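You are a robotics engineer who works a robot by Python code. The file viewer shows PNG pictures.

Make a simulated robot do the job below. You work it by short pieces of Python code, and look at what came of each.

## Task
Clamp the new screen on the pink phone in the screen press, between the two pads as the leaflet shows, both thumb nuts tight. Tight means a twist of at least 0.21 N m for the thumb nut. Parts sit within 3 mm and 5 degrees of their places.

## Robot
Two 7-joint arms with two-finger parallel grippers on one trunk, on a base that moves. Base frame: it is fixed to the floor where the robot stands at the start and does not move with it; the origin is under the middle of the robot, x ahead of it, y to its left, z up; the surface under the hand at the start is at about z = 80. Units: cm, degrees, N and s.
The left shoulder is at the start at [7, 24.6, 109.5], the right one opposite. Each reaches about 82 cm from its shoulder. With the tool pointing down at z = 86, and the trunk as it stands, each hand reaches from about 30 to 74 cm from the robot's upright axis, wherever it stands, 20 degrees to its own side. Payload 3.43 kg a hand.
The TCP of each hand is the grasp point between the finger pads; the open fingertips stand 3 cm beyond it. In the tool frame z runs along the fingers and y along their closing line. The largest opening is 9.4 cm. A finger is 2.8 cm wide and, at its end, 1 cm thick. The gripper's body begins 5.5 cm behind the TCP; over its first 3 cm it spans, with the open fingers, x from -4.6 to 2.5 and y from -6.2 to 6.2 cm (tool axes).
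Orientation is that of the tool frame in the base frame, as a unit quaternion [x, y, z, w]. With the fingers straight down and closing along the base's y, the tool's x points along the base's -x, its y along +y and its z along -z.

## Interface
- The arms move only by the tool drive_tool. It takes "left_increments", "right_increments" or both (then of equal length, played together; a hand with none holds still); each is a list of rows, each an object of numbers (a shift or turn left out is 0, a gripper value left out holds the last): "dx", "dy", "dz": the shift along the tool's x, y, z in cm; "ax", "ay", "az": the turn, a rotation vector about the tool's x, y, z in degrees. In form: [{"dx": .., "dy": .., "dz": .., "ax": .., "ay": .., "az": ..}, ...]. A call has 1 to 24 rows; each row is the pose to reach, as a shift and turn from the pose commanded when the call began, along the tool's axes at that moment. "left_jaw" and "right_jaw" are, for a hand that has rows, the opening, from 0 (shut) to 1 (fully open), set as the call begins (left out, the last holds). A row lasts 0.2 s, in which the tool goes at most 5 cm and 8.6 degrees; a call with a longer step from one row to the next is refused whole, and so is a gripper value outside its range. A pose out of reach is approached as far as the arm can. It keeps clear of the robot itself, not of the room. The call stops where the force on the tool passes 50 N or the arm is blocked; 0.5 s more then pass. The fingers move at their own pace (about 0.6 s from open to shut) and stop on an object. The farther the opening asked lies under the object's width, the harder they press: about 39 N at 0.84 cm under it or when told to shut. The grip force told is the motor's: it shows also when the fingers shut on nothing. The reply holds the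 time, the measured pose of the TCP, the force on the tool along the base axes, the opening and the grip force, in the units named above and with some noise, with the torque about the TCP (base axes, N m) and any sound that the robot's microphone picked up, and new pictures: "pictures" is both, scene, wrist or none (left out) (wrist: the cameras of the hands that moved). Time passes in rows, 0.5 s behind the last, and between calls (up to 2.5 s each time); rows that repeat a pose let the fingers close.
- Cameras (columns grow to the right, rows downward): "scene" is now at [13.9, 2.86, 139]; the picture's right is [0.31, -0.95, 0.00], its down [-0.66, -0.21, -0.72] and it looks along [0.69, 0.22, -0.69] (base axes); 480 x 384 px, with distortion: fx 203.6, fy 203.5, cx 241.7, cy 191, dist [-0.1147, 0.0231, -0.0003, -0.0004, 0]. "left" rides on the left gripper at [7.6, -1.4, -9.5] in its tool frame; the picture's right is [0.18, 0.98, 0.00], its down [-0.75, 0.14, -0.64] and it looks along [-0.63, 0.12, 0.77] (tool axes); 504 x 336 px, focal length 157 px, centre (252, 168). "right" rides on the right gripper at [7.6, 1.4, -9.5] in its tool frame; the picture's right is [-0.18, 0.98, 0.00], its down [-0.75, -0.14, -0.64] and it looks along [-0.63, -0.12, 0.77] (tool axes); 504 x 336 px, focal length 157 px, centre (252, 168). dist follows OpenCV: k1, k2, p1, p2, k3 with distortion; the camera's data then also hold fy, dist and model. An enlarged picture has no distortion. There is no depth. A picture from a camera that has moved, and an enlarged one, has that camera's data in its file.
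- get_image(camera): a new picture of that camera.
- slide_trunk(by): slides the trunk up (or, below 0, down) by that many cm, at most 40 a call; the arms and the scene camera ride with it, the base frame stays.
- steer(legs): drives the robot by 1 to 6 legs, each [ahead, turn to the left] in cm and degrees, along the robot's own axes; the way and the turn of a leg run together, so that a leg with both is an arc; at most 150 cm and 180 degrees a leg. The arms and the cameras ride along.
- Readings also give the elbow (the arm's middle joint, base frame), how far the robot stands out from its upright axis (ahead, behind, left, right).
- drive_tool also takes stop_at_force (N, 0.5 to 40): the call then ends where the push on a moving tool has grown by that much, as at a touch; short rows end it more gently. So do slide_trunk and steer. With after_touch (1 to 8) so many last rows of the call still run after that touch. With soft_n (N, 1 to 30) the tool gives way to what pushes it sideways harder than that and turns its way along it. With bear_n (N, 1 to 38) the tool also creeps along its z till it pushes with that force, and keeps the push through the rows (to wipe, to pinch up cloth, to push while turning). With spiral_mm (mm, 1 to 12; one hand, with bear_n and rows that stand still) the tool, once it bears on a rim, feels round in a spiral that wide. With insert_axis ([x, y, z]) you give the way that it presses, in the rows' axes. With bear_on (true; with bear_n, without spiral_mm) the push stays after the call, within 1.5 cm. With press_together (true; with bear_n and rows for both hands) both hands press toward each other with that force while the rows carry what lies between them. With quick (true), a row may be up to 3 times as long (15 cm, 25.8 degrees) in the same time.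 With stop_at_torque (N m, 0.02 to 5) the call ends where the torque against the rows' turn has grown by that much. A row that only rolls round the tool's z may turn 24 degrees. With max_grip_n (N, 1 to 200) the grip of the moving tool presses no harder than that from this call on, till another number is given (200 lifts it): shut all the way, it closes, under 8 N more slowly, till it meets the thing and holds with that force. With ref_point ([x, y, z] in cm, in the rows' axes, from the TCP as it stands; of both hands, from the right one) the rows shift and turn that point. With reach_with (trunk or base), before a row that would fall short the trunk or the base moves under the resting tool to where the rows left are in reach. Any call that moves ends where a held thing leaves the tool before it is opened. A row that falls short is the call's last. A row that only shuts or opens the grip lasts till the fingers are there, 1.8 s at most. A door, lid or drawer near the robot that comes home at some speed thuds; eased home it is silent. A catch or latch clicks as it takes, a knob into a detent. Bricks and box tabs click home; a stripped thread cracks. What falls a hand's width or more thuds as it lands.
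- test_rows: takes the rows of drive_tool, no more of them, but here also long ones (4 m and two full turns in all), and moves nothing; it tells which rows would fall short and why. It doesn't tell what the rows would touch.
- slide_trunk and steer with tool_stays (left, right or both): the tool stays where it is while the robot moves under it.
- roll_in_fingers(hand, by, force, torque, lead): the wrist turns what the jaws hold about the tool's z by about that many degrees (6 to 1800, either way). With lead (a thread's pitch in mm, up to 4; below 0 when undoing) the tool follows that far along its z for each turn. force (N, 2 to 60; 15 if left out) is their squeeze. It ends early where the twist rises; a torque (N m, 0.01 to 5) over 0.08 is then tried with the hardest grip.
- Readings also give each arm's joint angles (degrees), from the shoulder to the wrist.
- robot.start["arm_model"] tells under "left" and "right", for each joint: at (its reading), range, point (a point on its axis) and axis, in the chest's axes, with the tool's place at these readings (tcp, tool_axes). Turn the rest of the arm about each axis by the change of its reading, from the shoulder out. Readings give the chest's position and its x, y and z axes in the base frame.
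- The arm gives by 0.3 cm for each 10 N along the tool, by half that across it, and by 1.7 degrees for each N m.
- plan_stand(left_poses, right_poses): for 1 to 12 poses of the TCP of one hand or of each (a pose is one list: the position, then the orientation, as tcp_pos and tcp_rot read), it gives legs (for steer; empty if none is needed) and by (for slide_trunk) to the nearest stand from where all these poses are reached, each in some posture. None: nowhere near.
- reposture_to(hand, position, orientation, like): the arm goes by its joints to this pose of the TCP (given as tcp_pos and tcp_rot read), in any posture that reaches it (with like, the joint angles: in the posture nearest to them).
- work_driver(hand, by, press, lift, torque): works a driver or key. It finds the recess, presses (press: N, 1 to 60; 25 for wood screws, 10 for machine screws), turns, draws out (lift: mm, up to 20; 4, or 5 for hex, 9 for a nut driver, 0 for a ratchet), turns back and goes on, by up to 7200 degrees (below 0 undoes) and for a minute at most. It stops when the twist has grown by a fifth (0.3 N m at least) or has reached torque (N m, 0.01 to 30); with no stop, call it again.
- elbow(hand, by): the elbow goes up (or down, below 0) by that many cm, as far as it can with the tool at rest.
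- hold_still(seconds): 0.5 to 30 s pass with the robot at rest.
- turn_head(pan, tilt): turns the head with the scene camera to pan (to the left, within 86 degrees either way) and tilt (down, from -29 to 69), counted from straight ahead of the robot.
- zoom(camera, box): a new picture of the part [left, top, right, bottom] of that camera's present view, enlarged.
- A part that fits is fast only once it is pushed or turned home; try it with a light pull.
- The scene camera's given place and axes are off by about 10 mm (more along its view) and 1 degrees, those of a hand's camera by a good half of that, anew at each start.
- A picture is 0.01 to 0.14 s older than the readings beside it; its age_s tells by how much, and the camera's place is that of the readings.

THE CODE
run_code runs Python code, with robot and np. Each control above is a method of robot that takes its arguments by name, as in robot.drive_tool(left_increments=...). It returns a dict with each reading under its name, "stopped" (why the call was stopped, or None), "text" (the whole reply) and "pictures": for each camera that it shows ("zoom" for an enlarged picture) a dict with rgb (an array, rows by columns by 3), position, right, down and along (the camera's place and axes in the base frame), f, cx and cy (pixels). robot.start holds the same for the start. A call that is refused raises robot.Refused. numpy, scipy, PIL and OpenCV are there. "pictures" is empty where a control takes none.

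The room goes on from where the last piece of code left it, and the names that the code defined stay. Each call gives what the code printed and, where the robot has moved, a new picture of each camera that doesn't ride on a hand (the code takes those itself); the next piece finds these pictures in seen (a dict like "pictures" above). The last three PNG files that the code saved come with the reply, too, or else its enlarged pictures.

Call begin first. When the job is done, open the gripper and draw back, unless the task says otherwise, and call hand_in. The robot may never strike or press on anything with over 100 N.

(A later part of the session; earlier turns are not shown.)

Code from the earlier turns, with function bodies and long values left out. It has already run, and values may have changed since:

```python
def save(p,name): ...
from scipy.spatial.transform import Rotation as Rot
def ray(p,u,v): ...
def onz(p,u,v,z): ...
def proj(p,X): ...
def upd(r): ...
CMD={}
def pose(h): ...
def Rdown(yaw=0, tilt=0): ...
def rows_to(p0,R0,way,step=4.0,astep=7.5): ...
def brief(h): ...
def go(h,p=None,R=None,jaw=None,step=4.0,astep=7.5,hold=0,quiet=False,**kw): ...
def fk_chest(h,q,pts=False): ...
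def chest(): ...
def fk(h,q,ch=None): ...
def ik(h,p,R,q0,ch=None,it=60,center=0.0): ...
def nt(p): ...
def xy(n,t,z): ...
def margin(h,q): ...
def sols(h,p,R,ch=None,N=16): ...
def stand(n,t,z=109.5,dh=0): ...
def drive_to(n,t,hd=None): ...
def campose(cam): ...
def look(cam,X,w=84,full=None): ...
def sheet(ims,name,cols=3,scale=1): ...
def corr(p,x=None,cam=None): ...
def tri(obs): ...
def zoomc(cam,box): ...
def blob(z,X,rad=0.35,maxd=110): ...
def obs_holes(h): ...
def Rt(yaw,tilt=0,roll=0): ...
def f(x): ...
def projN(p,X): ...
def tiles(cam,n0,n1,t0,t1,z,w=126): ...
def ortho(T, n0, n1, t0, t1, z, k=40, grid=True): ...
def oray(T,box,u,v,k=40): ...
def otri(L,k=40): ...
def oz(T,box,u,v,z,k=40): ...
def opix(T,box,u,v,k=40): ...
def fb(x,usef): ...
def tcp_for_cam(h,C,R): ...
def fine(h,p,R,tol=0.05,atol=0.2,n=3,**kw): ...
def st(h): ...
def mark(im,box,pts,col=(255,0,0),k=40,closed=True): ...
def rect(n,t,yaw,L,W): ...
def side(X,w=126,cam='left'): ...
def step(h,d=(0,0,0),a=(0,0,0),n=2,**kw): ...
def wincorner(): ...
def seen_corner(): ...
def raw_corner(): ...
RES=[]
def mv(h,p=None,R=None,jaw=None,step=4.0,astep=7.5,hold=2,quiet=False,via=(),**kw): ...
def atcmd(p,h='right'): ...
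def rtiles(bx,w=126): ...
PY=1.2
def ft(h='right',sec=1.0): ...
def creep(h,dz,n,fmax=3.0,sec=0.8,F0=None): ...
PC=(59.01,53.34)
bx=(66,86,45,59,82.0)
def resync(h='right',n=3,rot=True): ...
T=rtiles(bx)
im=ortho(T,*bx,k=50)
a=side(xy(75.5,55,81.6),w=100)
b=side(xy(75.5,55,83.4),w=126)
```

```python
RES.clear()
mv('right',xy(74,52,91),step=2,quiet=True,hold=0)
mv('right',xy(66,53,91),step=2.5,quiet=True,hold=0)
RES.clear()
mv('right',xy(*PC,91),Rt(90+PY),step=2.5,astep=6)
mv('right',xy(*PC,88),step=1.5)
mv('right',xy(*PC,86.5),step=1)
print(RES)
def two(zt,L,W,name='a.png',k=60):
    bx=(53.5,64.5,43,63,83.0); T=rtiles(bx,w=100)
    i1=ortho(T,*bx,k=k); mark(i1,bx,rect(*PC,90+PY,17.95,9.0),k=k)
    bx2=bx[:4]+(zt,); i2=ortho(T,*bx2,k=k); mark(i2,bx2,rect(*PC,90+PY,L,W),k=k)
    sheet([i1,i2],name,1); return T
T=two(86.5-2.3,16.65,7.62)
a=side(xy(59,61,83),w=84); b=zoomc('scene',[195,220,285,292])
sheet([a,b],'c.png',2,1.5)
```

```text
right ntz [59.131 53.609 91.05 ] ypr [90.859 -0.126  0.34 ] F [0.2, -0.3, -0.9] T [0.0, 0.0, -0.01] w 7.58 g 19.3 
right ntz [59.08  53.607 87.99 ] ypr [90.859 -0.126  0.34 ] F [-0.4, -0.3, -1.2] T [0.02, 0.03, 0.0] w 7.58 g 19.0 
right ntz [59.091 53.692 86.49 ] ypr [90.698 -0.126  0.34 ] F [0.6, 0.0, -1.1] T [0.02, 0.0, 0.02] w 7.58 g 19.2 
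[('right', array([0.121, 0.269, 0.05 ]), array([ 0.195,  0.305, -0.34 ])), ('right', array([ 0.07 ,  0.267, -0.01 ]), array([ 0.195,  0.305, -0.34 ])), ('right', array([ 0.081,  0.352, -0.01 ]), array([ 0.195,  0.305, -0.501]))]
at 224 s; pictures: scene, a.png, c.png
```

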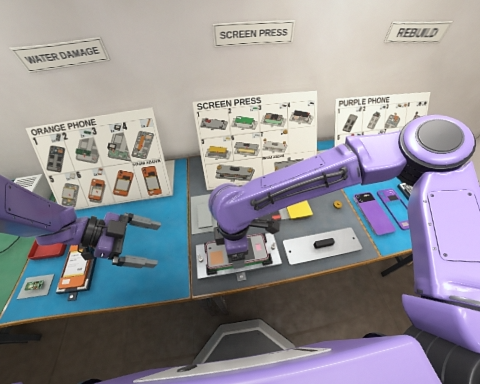

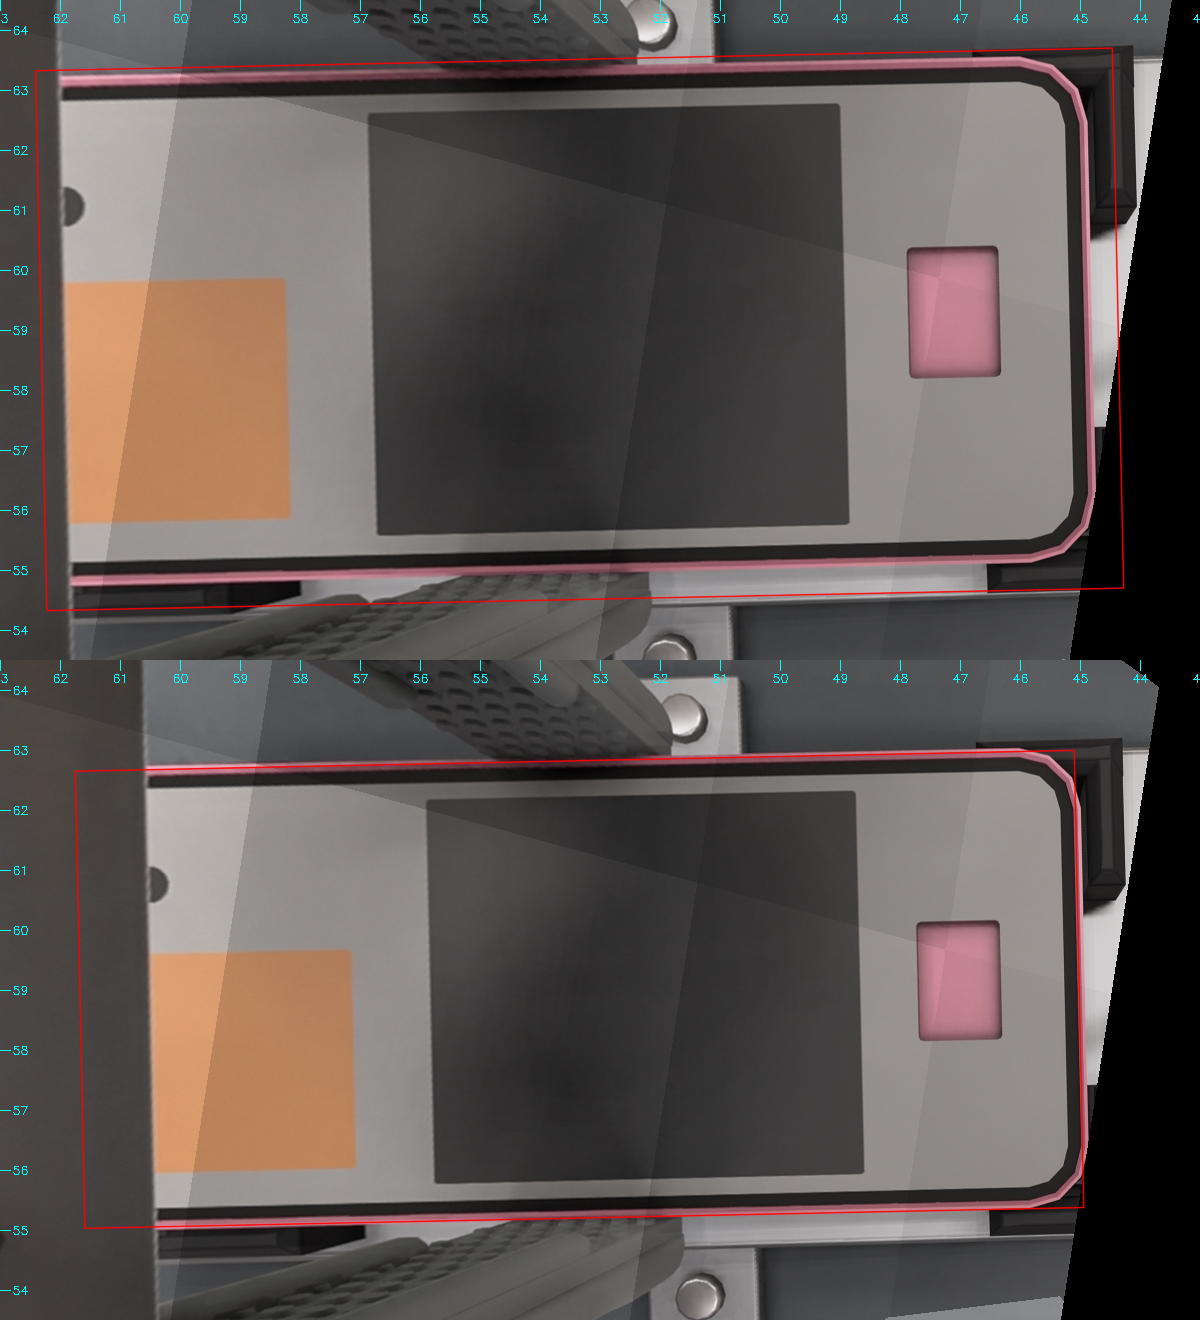

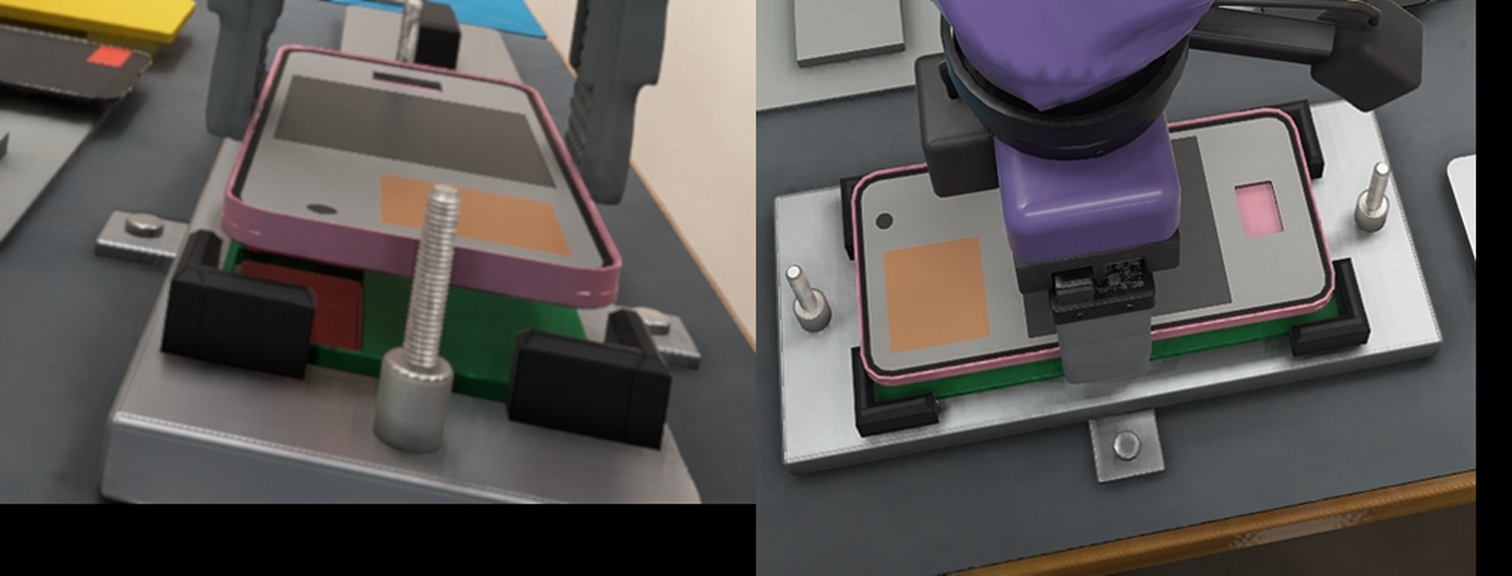

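```python
PC=(58.94,53.12); PY=1.58
mv('right',xy(*PC,86.15),Rt(90+PY),step=0.3)
T=two(86.15-2.3,16.65,7.62)
a=side(xy(59,61,83),w=84); b=zoomc('scene',[195,220,285,292])
sheet([a,b],'c.png',2,1.5)
```

```text
right ntz [58.962 53.497 86.16 ] ypr [91.271 -0.055  0.25 ] F [0.0, 0.3, -1.1] T [-0.04, -0.01, 0.01] w 7.58 g 19.6
at 225 s; pictures: scene, a.png, c.png
```

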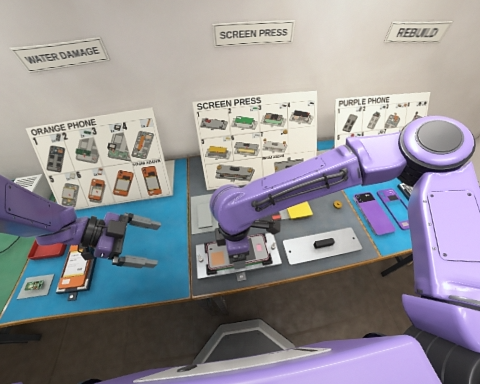

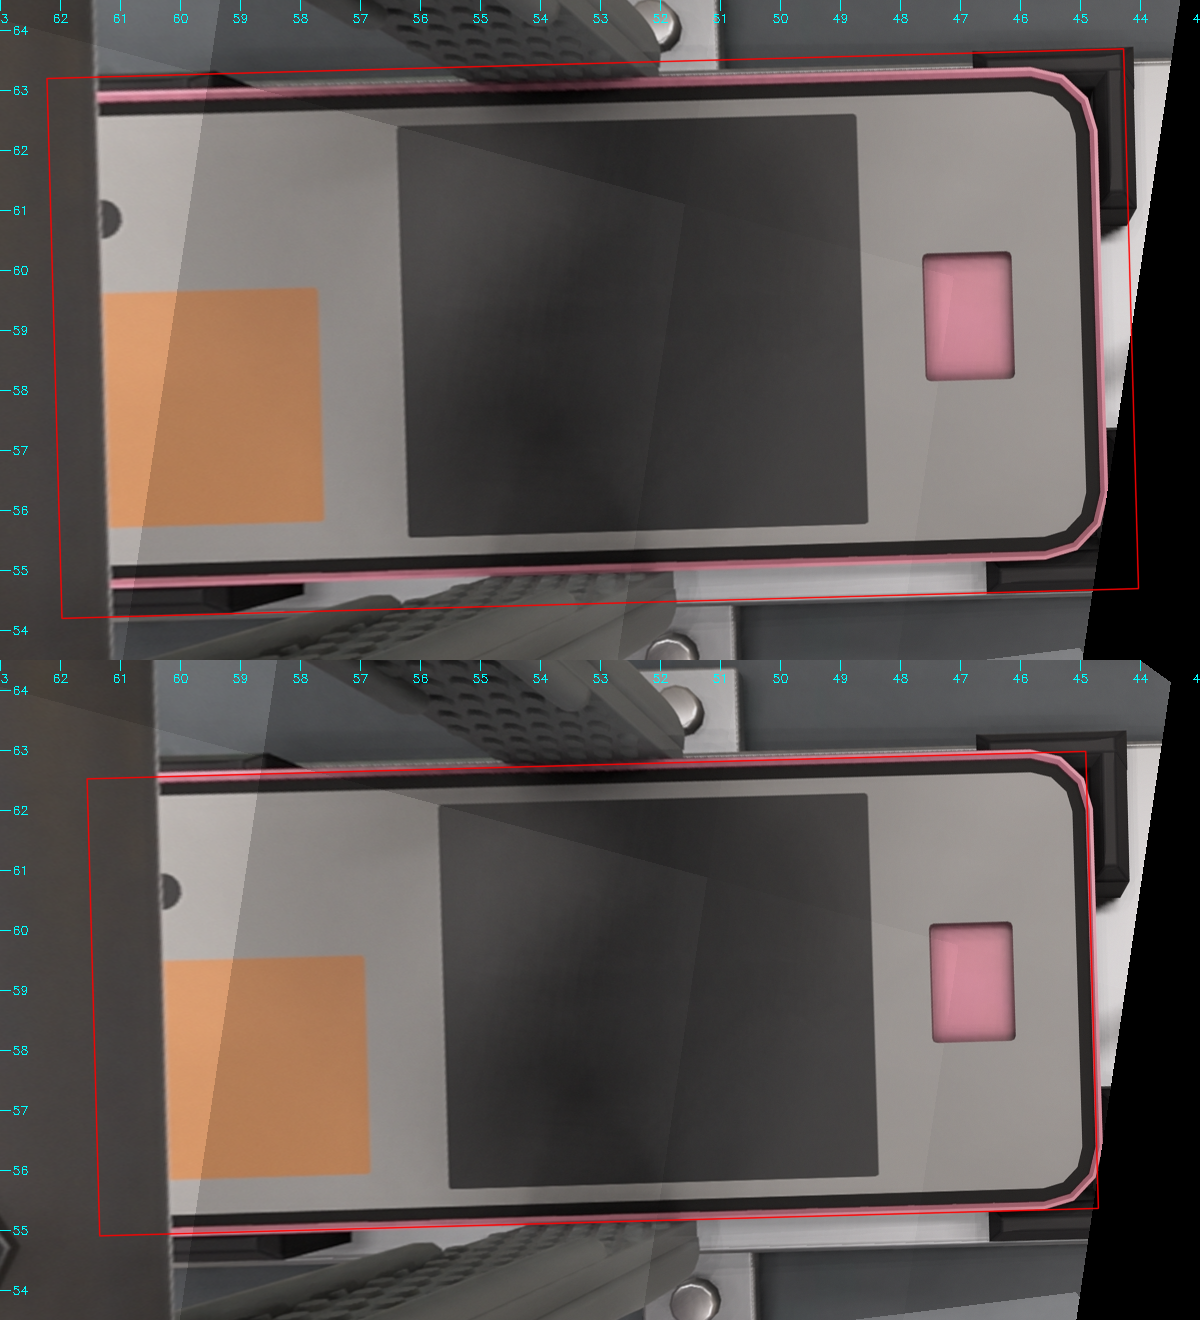

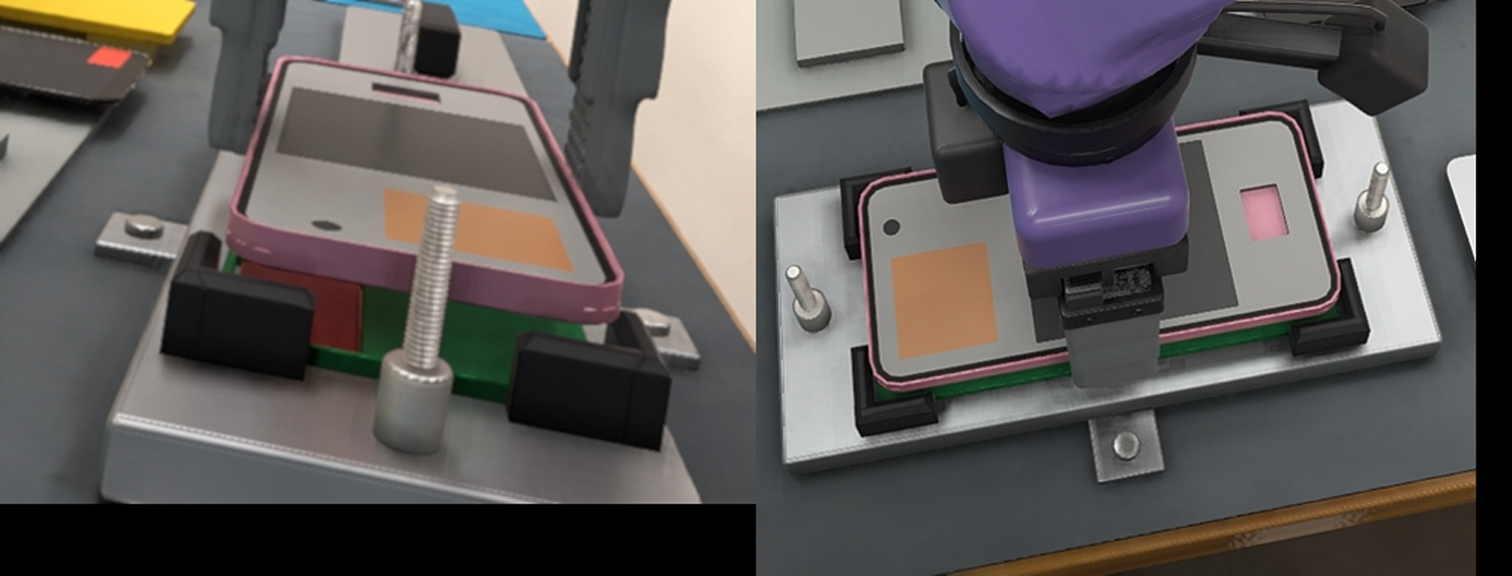

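```python
def settle(h,zmin,dz=0.12,fz=2.5,F0=None,T0=None,gain=0.02,sec=0.8,tmax=0.15,maxn=30):
    if F0 is None: F0,T0=ft(h,2.0)
    lat=np.zeros(3); dy=0
    for i in range(maxn):
        p,R=CMD[h]
        if p[2]-dz<zmin: print('zmin'); break
        big=np.linalg.norm(lat)>1.5*gain
        mv(h,p+xy(*lat)+[0,0,-dz*(0.3 if big else 1)],Rot.from_euler('z',dy,degrees=True)*R,hold=0,quiet=True); F,Tq=ft(h,sec); F=F-F0;Tq=Tq-T0
        print('cmd',nt(CMD[h][0]).round(2),'read z %.2f'%pose(h)[0][2],'F',F.round(1),'T',Tq.round(2))
        lat=np.array([F[0],F[1],0]); lat=np.clip(np.where(np.abs(lat)>1.0,lat*gain,0),-0.08,0.08); dy=float(np.clip(Tq[2]*1.0,-0.15,0.15)) if abs(Tq[2])>0.08 else 0
        if F[2]>fz or np.hypot(*Tq[:2])>tmax+0.03*np.hypot(*F[:2]) or np.hypot(*F[:2])>8: break
settle('right',84.5)
a=side(xy(59,61,82),w=84); b=zoomc('scene',[195,220,285,292])
sheet([a,b],'c.png',2,1.5)
```

```text
cmd [58.94 53.12 86.03] read z 86.11 F [-0.   0.6  0.2] T [-0.01 -0.    0.  ]
cmd [58.94 53.12 85.91] read z 86.07 F [-0.7  0.3  2.1] T [-0.04 -0.02  0.01]
cmd [58.94 53.12 85.79] read z 85.72 F [0.1 1.7 0.3] T [ 0.01 -0.04 -0.04]
cmd [58.94 53.15 85.75] read z 85.73 F [0.2 2.6 0.2] T [-0.01 -0.03 -0.03]
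cmd [58.94 53.21 85.72] read z 85.68 F [0.4 2.1 0.6] T [-0.03 -0.03 -0.03]
cmd [58.94 53.25 85.68] read z 85.68 F [-1.   0.4  0.9] T [-0.03 -0.01 -0.03]
cmd [58.92 53.25 85.56] read z 85.52 F [-0.2  0.8  0.1] T [ 0.01 -0.04 -0.02]
cmd [58.92 53.25 85.44] read z 85.44 F [ 0.3  1.2 -0.2] T [-0.02 -0.03 -0.01]
cmd [58.92 53.27 85.32] read z 85.22 F [0.7 1.  0.1] T [ 0.03 -0.05 -0.05]
cmd [58.92 53.27 85.2 ] read z 85.13 F [ 1.1 -0.5  1.5] T [-0.04 -0.04 -0.06]
cmd [58.94 53.27 85.08] read z 85.16 F [ 0.9 -0.3  0.1] T [-0.01 -0.01  0.01]
cmd [58.94 53.27 84.96] read z 85.00 F [-0.7  0.8  1.4] T [-0.12 -0.03  0.  ]
cmd [58.94 53.27 84.84] read z 84.95 F [-0.5  1.   3.7] T [-0.29 -0.09 -0.06]
at 244 s; pictures: scene, c.png
```

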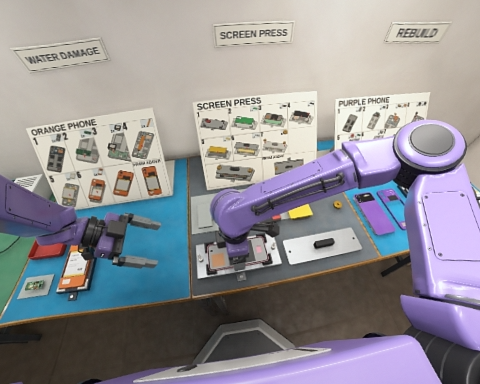

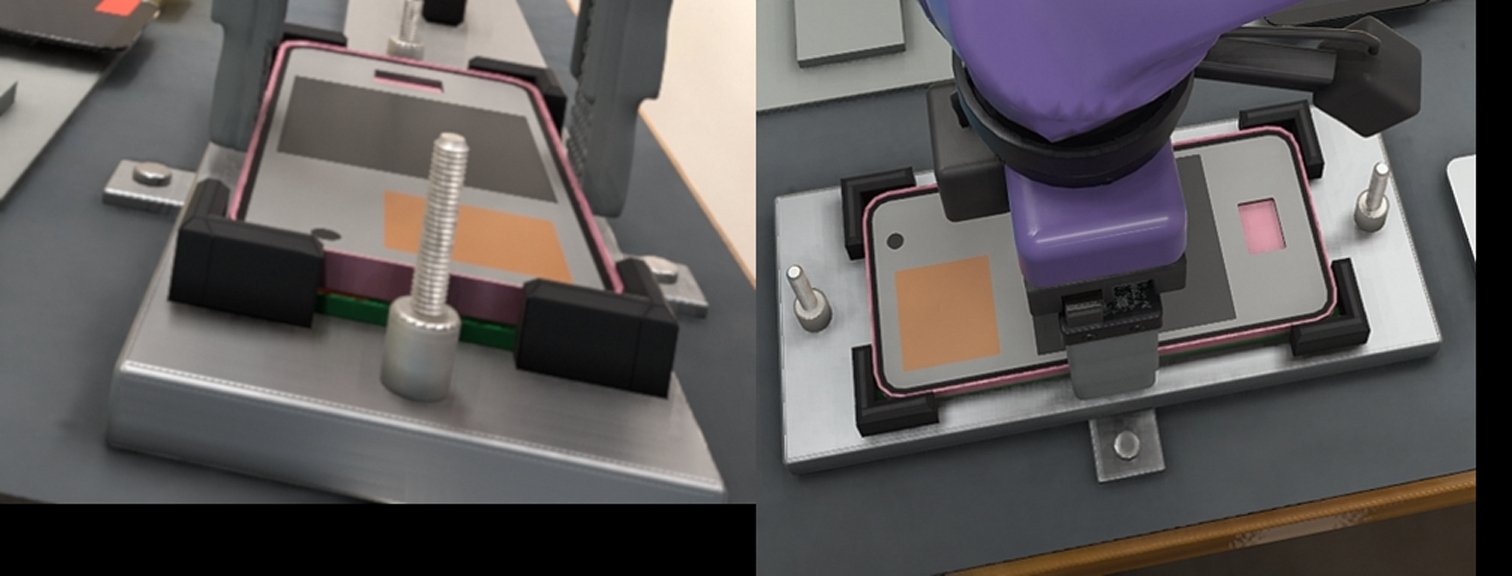

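```python
mv('right',jaw=0.93,hold=4)
PCph=nt(CMD['right'][0]).copy(); RES.clear()
mv('right',xy(PCph[0],PCph[1],87.5),step=1)
mv('right',xy(59,51,91),step=2)
BPz=(52,66,40,67,82.6); TPH=tiles('right',*BPz,w=100); im=ortho(TPH,*BPz,k=50); save(im,'a.png')
a=side(xy(59,61,82),w=84); b=zoomc('scene',[195,220,285,292])
sheet([a,b],'c.png',2,1.5); print(RES)
```

```text
right ntz [58.993 53.495 84.71 ] ypr [91.344 -0.501 -0.111] F [1.2, -0.5, 0.1] T [-0.03, 0.03, -0.01] w 8.78 g 0.1 
right ntz [58.966 53.478 87.4  ] ypr [91.344 -0.517 -0.272] F [0.0, 0.2, 0.6] T [0.02, -0.02, -0.01] w 8.78 g 0.1 
right ntz [58.991 51.183 91.03 ] ypr [91.344 -0.517 -0.272] F [-0.2, 1.3, 0.1] T [-0.01, 0.01, -0.01] w 8.78 g 0.0 
[('right', array([ 0.024,  0.207, -0.1  ]), array([ 0.451, -0.372, -0.237])), ('right', array([-0.009,  0.183,  0.03 ]), array([ 0.451, -0.372, -0.237]))]
at 247 s; pictures: scene, a.png, c.png
```

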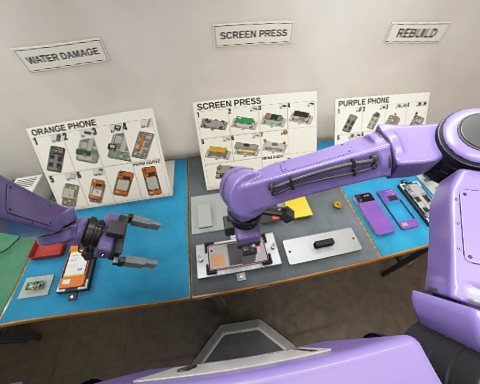

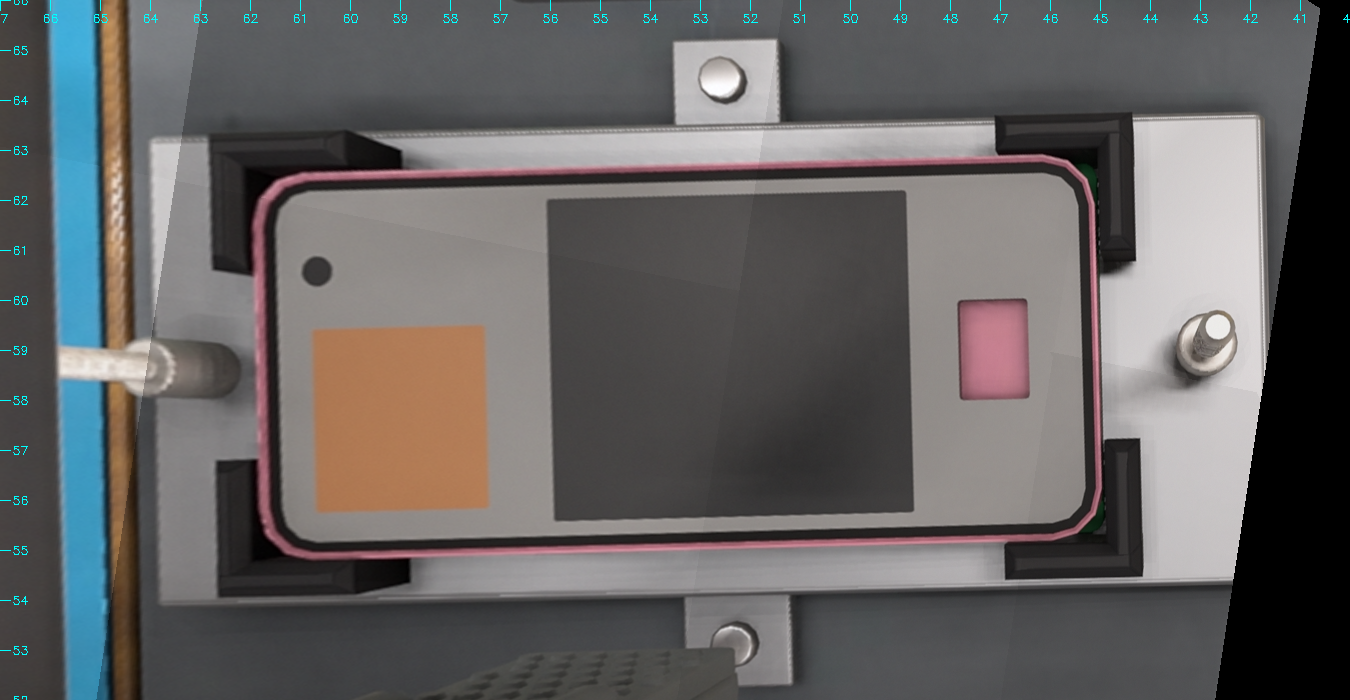

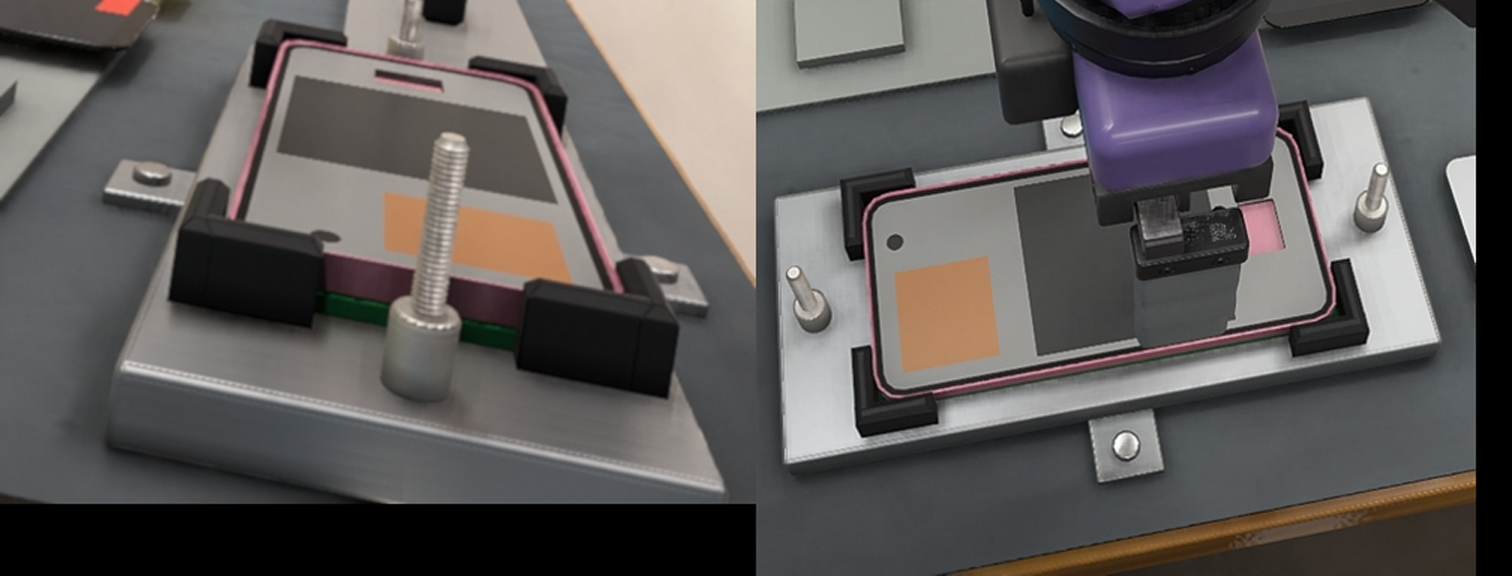

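```python
resync(n=2,rot=False)
mv('right',xy(62,30,96),Rt(1.3),jaw=0.93,quiet=True)
z1=zoomc('scene',[283,108,321,138]); z2=zoomc('scene',[200,136,238,166]); z3=zoomc('scene',[228,134,268,166]); z4=zoomc('scene',[205,158,255,198])
sheet([z1,z2,z3,z4],'a.png',2,1.5)
sheet([side(xy(71,42,81.4),w=84)],'b.png',1,2)
```

```text
resync [ 0.007  0.195 -0.035] [ 0.451 -0.372 -0.237]
at 250 s; pictures: scene, a.png, b.png
```

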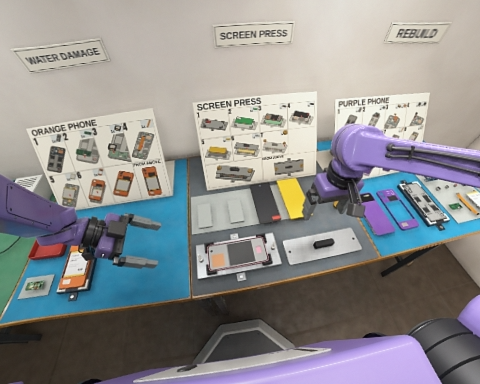

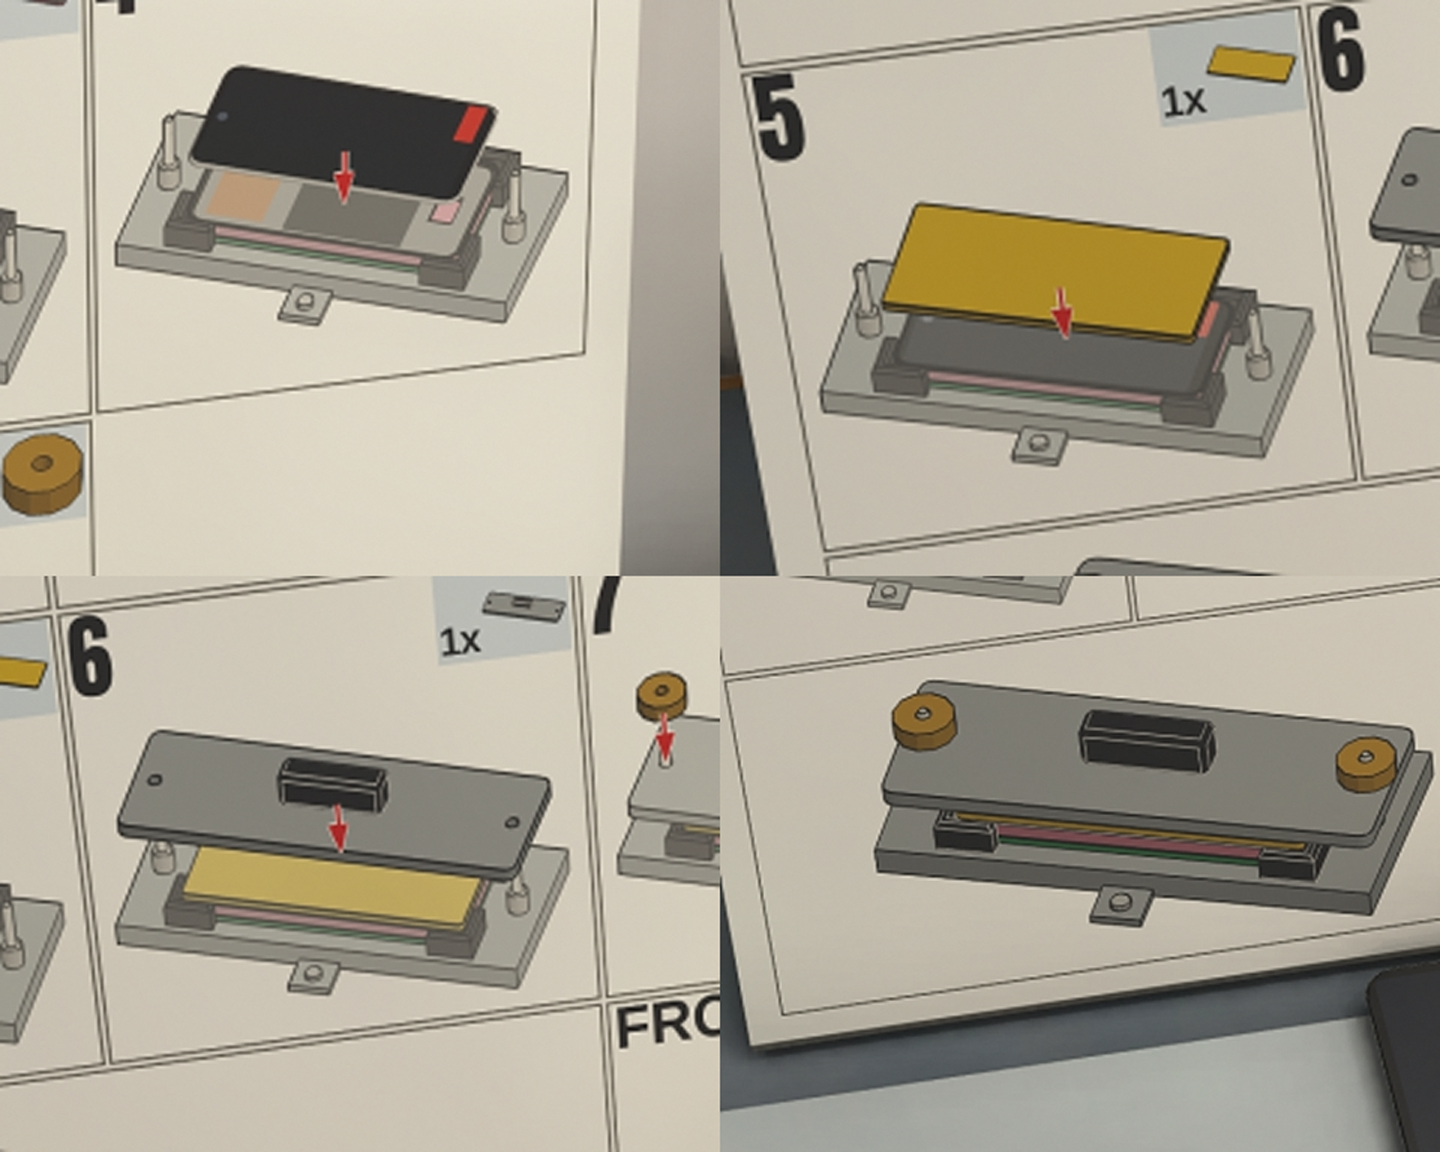

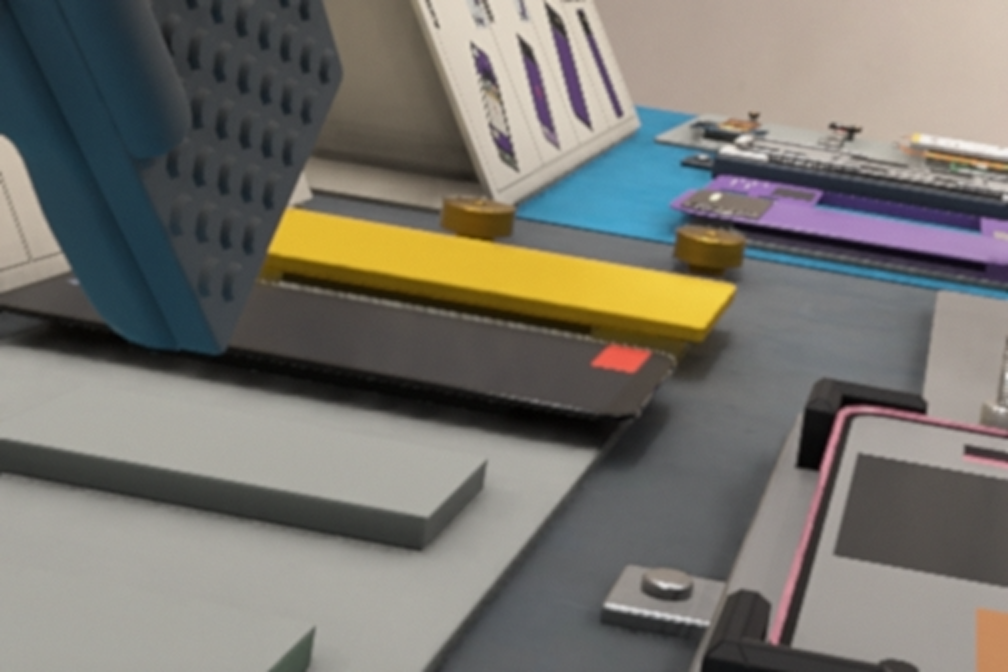

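```python
RES.clear()
mv('right',xy(75.9,41.7,90),Rt(1.3),quiet=True,hold=1)
mv('right',xy(75.9,41.7,87),Rt(1.3),step=1.5,quiet=True)
mv('right',xy(75.9,41.7,85.5),Rt(1.3),step=1.5)
print(RES); resync()
mv('right',xy(75.9,41.7,85.1),Rt(1.3),step=1.5)
bx=(66,86,35,49,81.5); T=rtiles(bx); im=ortho(T,*bx,k=50); im=(255*(im/255.)**0.6).astype(np.uint8); mark(im,bx,rect(75.9,41.7,1.3,16.3,7.25),k=50); save(im,'a.png')
```

```text
right ntz [75.873 41.831 85.47 ] ypr [ 0.798 -0.102  0.126] F [-0.8, -0.1, 1.2] T [0.02, 0.01, 0.01] w 8.78 g 0.0 
[('right', array([-0.12 , -0.086, -0.08 ]), array([ 0.114, -0.012, -0.502])), ('right', array([-0.073,  0.017, -0.04 ]), array([ 0.102, -0.126, -0.502])), ('right', array([-0.027,  0.131, -0.03 ]), array([ 0.102, -0.126, -0.502]))]
resync [-0.074  0.021 -0.05 ] [ 0.106 -0.088 -0.502]
right ntz [75.86  41.797 85.14 ] ypr [1.38  0.012 0.114] F [0.2, -0.1, 0.1] T [-0.02, 0.0, 0.0] w 8.78 g 0.1
at 255 s; pictures: scene, a.png
```

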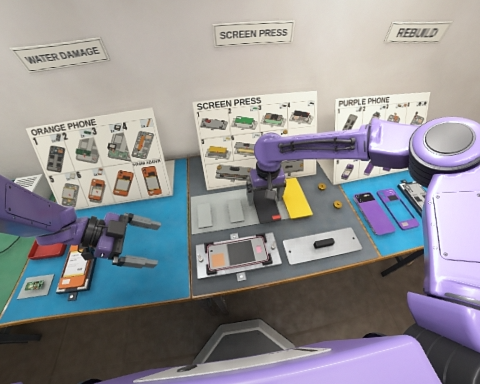

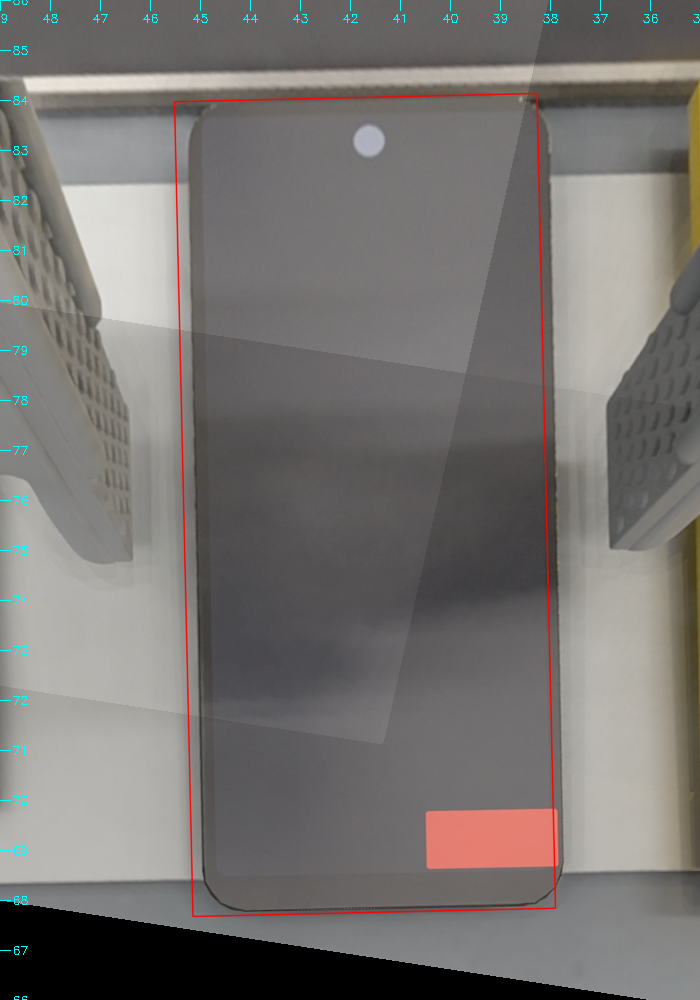

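```python
mv('right',xy(75.94,41.48,84.15),Rt(1.15),step=0.3,stop_at_force=4)
mv('right',jaw=0.5,hold=8,max_grip_n=10)
a=side(xy(73,45,81.4),w=84)
b=look('right',xy(75.5,45.1,81.4),w=84); c=look('right',xy(75.5,37.9,81.4),w=84)
sheet([a,b,c],'a.png',3,1); print(ft())
```

```text
right ntz [75.955 41.347 84.22 ] ypr [1.494 0.126 0.102] F [-0.5, -0.1, -0.2] T [-0.01, 0.03, 0.04] w 8.78 g 0.1 
right ntz [75.909 41.367 84.17 ] ypr [1.494 0.126 0.102] F [-0.3, -0.5, 0.8] T [-0.01, 0.01, 0.01] w 7.27 g 9.3 
(array([-0.114,  0.487,  1.   ]), array([-0.017, -0.014,  0.   ]))
at 260 s; pictures: scene, a.png
```

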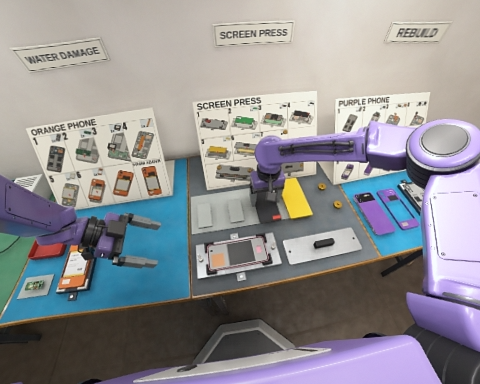

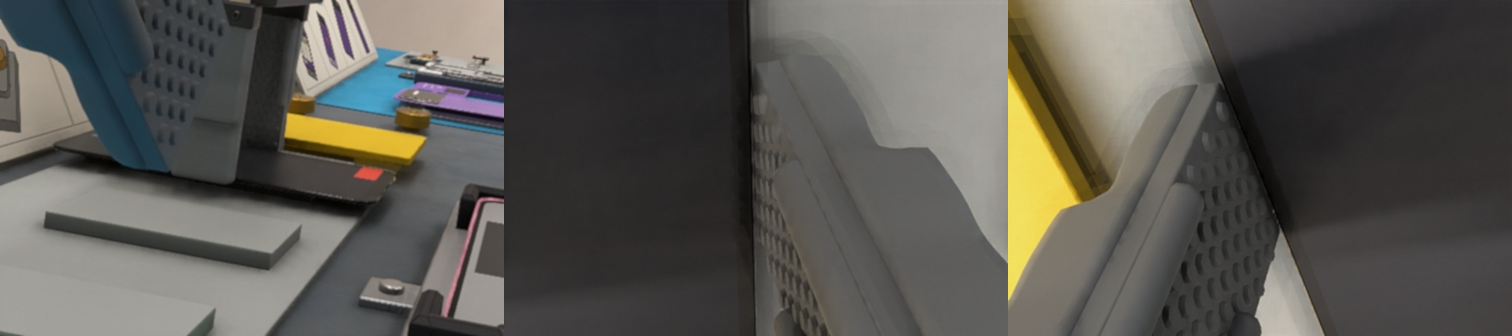

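```python
mv('right',xy(75.9,41.48,84.8),step=0.2)
a=side(xy(74,43,82),w=84)
mv('right',xy(72,41.5,87),step=0.8)
b=side(xy(71,43,84),w=84)
sheet([a,b],'a.png',2,1.5)
```

```text
right ntz [76.019 41.424 84.7  ] ypr [1.494 0.126 0.102] F [1.1, -0.4, 0.0] T [0.02, 0.01, 0.03] w 7.27 g 9.6 
right ntz [71.984 41.288 86.89 ] ypr [1.494 0.012 0.114] F [-0.6, -0.9, -0.4] T [0.01, 0.01, -0.01] w 7.27 g 9.3
at 263 s; pictures: scene, a.png
```

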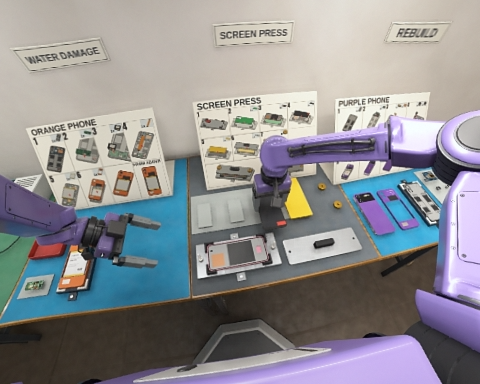

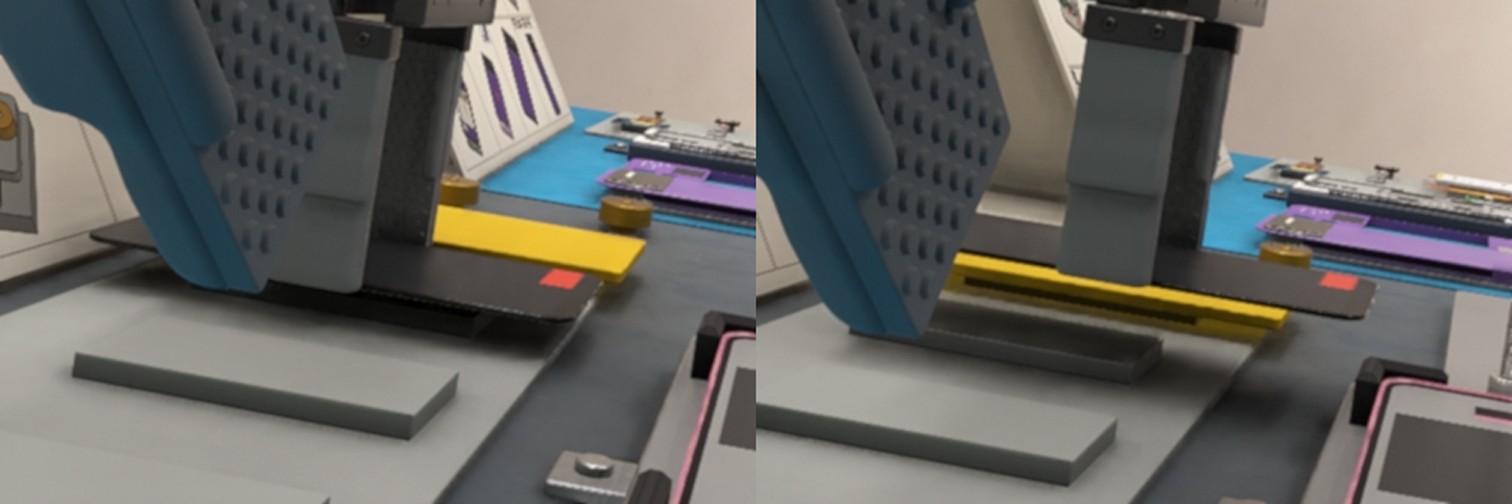

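```python
mv('right',xy(72,41.5,91),step=1.5,quiet=True,hold=0)
RES.clear(); PC=(58.97,53.42); PY=1.25
mv('right',xy(*PC,91),Rt(90+PY),step=1.5,astep=5)
mv('right',xy(*PC,88),step=1.5)
mv('right',xy(*PC,87),step=1)
print(RES); resync()
mv('right',xy(*PC,86.3),Rt(90+PY),step=0.5)
def two2(z1,L1,W1,z2,L2,W2,name='a.png',k=60,gam=0.7):
    bx=(53.5,64.5,43,63,z1); T=rtiles(bx,w=100); G=lambda im:(255*(im/255.)**gam).astype(np.uint8)
    i1=G(ortho(T,*bx,k=k)); mark(i1,bx,rect(*PC,90+PY,L1,W1),(0,255,0),k=k)
    bx2=bx[:4]+(z2,); i2=G(ortho(T,*bx2,k=k)); mark(i2,bx2,rect(*PC,90+PY,L2,W2),(0,255,0),k=k)
    sheet([i1,i2],name,1); return T
T=two2(83.0,17.95,9.0,86.3-2.65,16.3,7.25)
a=side(xy(59,61,83),w=84); b=zoomc('scene',[195,220,285,292])
sheet([a,b],'c.png',2,1.5)
```

```text
right ntz [58.944 53.267 91.13 ] ypr [91.432 -0.161  0.017] F [-0.5, -0.6, 0.2] T [0.02, 0.01, 0.02] w 7.27 g 9.9 
right ntz [58.888 53.418 88.06 ] ypr [91.271 -0.144  0.178] F [0.6, 0.3, -0.5] T [0.0, 0.02, -0.02] w 7.27 g 10.3 
right ntz [58.92  53.282 87.08 ] ypr [91.271 -0.144  0.178] F [0.9, -1.4, 0.1] T [-0.01, 0.01, -0.02] w 7.27 g 9.9 
[('right', array([-0.026, -0.153,  0.13 ]), array([ 0.161, -0.017,  0.182])), ('right', array([-0.082, -0.002,  0.06 ]), array([0.178, 0.144, 0.021])), ('right', array([-0.05 , -0.138,  0.08 ]), array([0.178, 0.144, 0.021]))]
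resync [-0.053 -0.097  0.09 ] [0.172 0.091 0.075]
right ntz [59.024 53.45  86.25 ] ypr [91.271 -0.144  0.178] F [-0.2, 0.0, 0.2] T [0.01, 0.0, 0.0] w 7.27 g 8.8
at 271 s; pictures: scene, a.png, c.png
```

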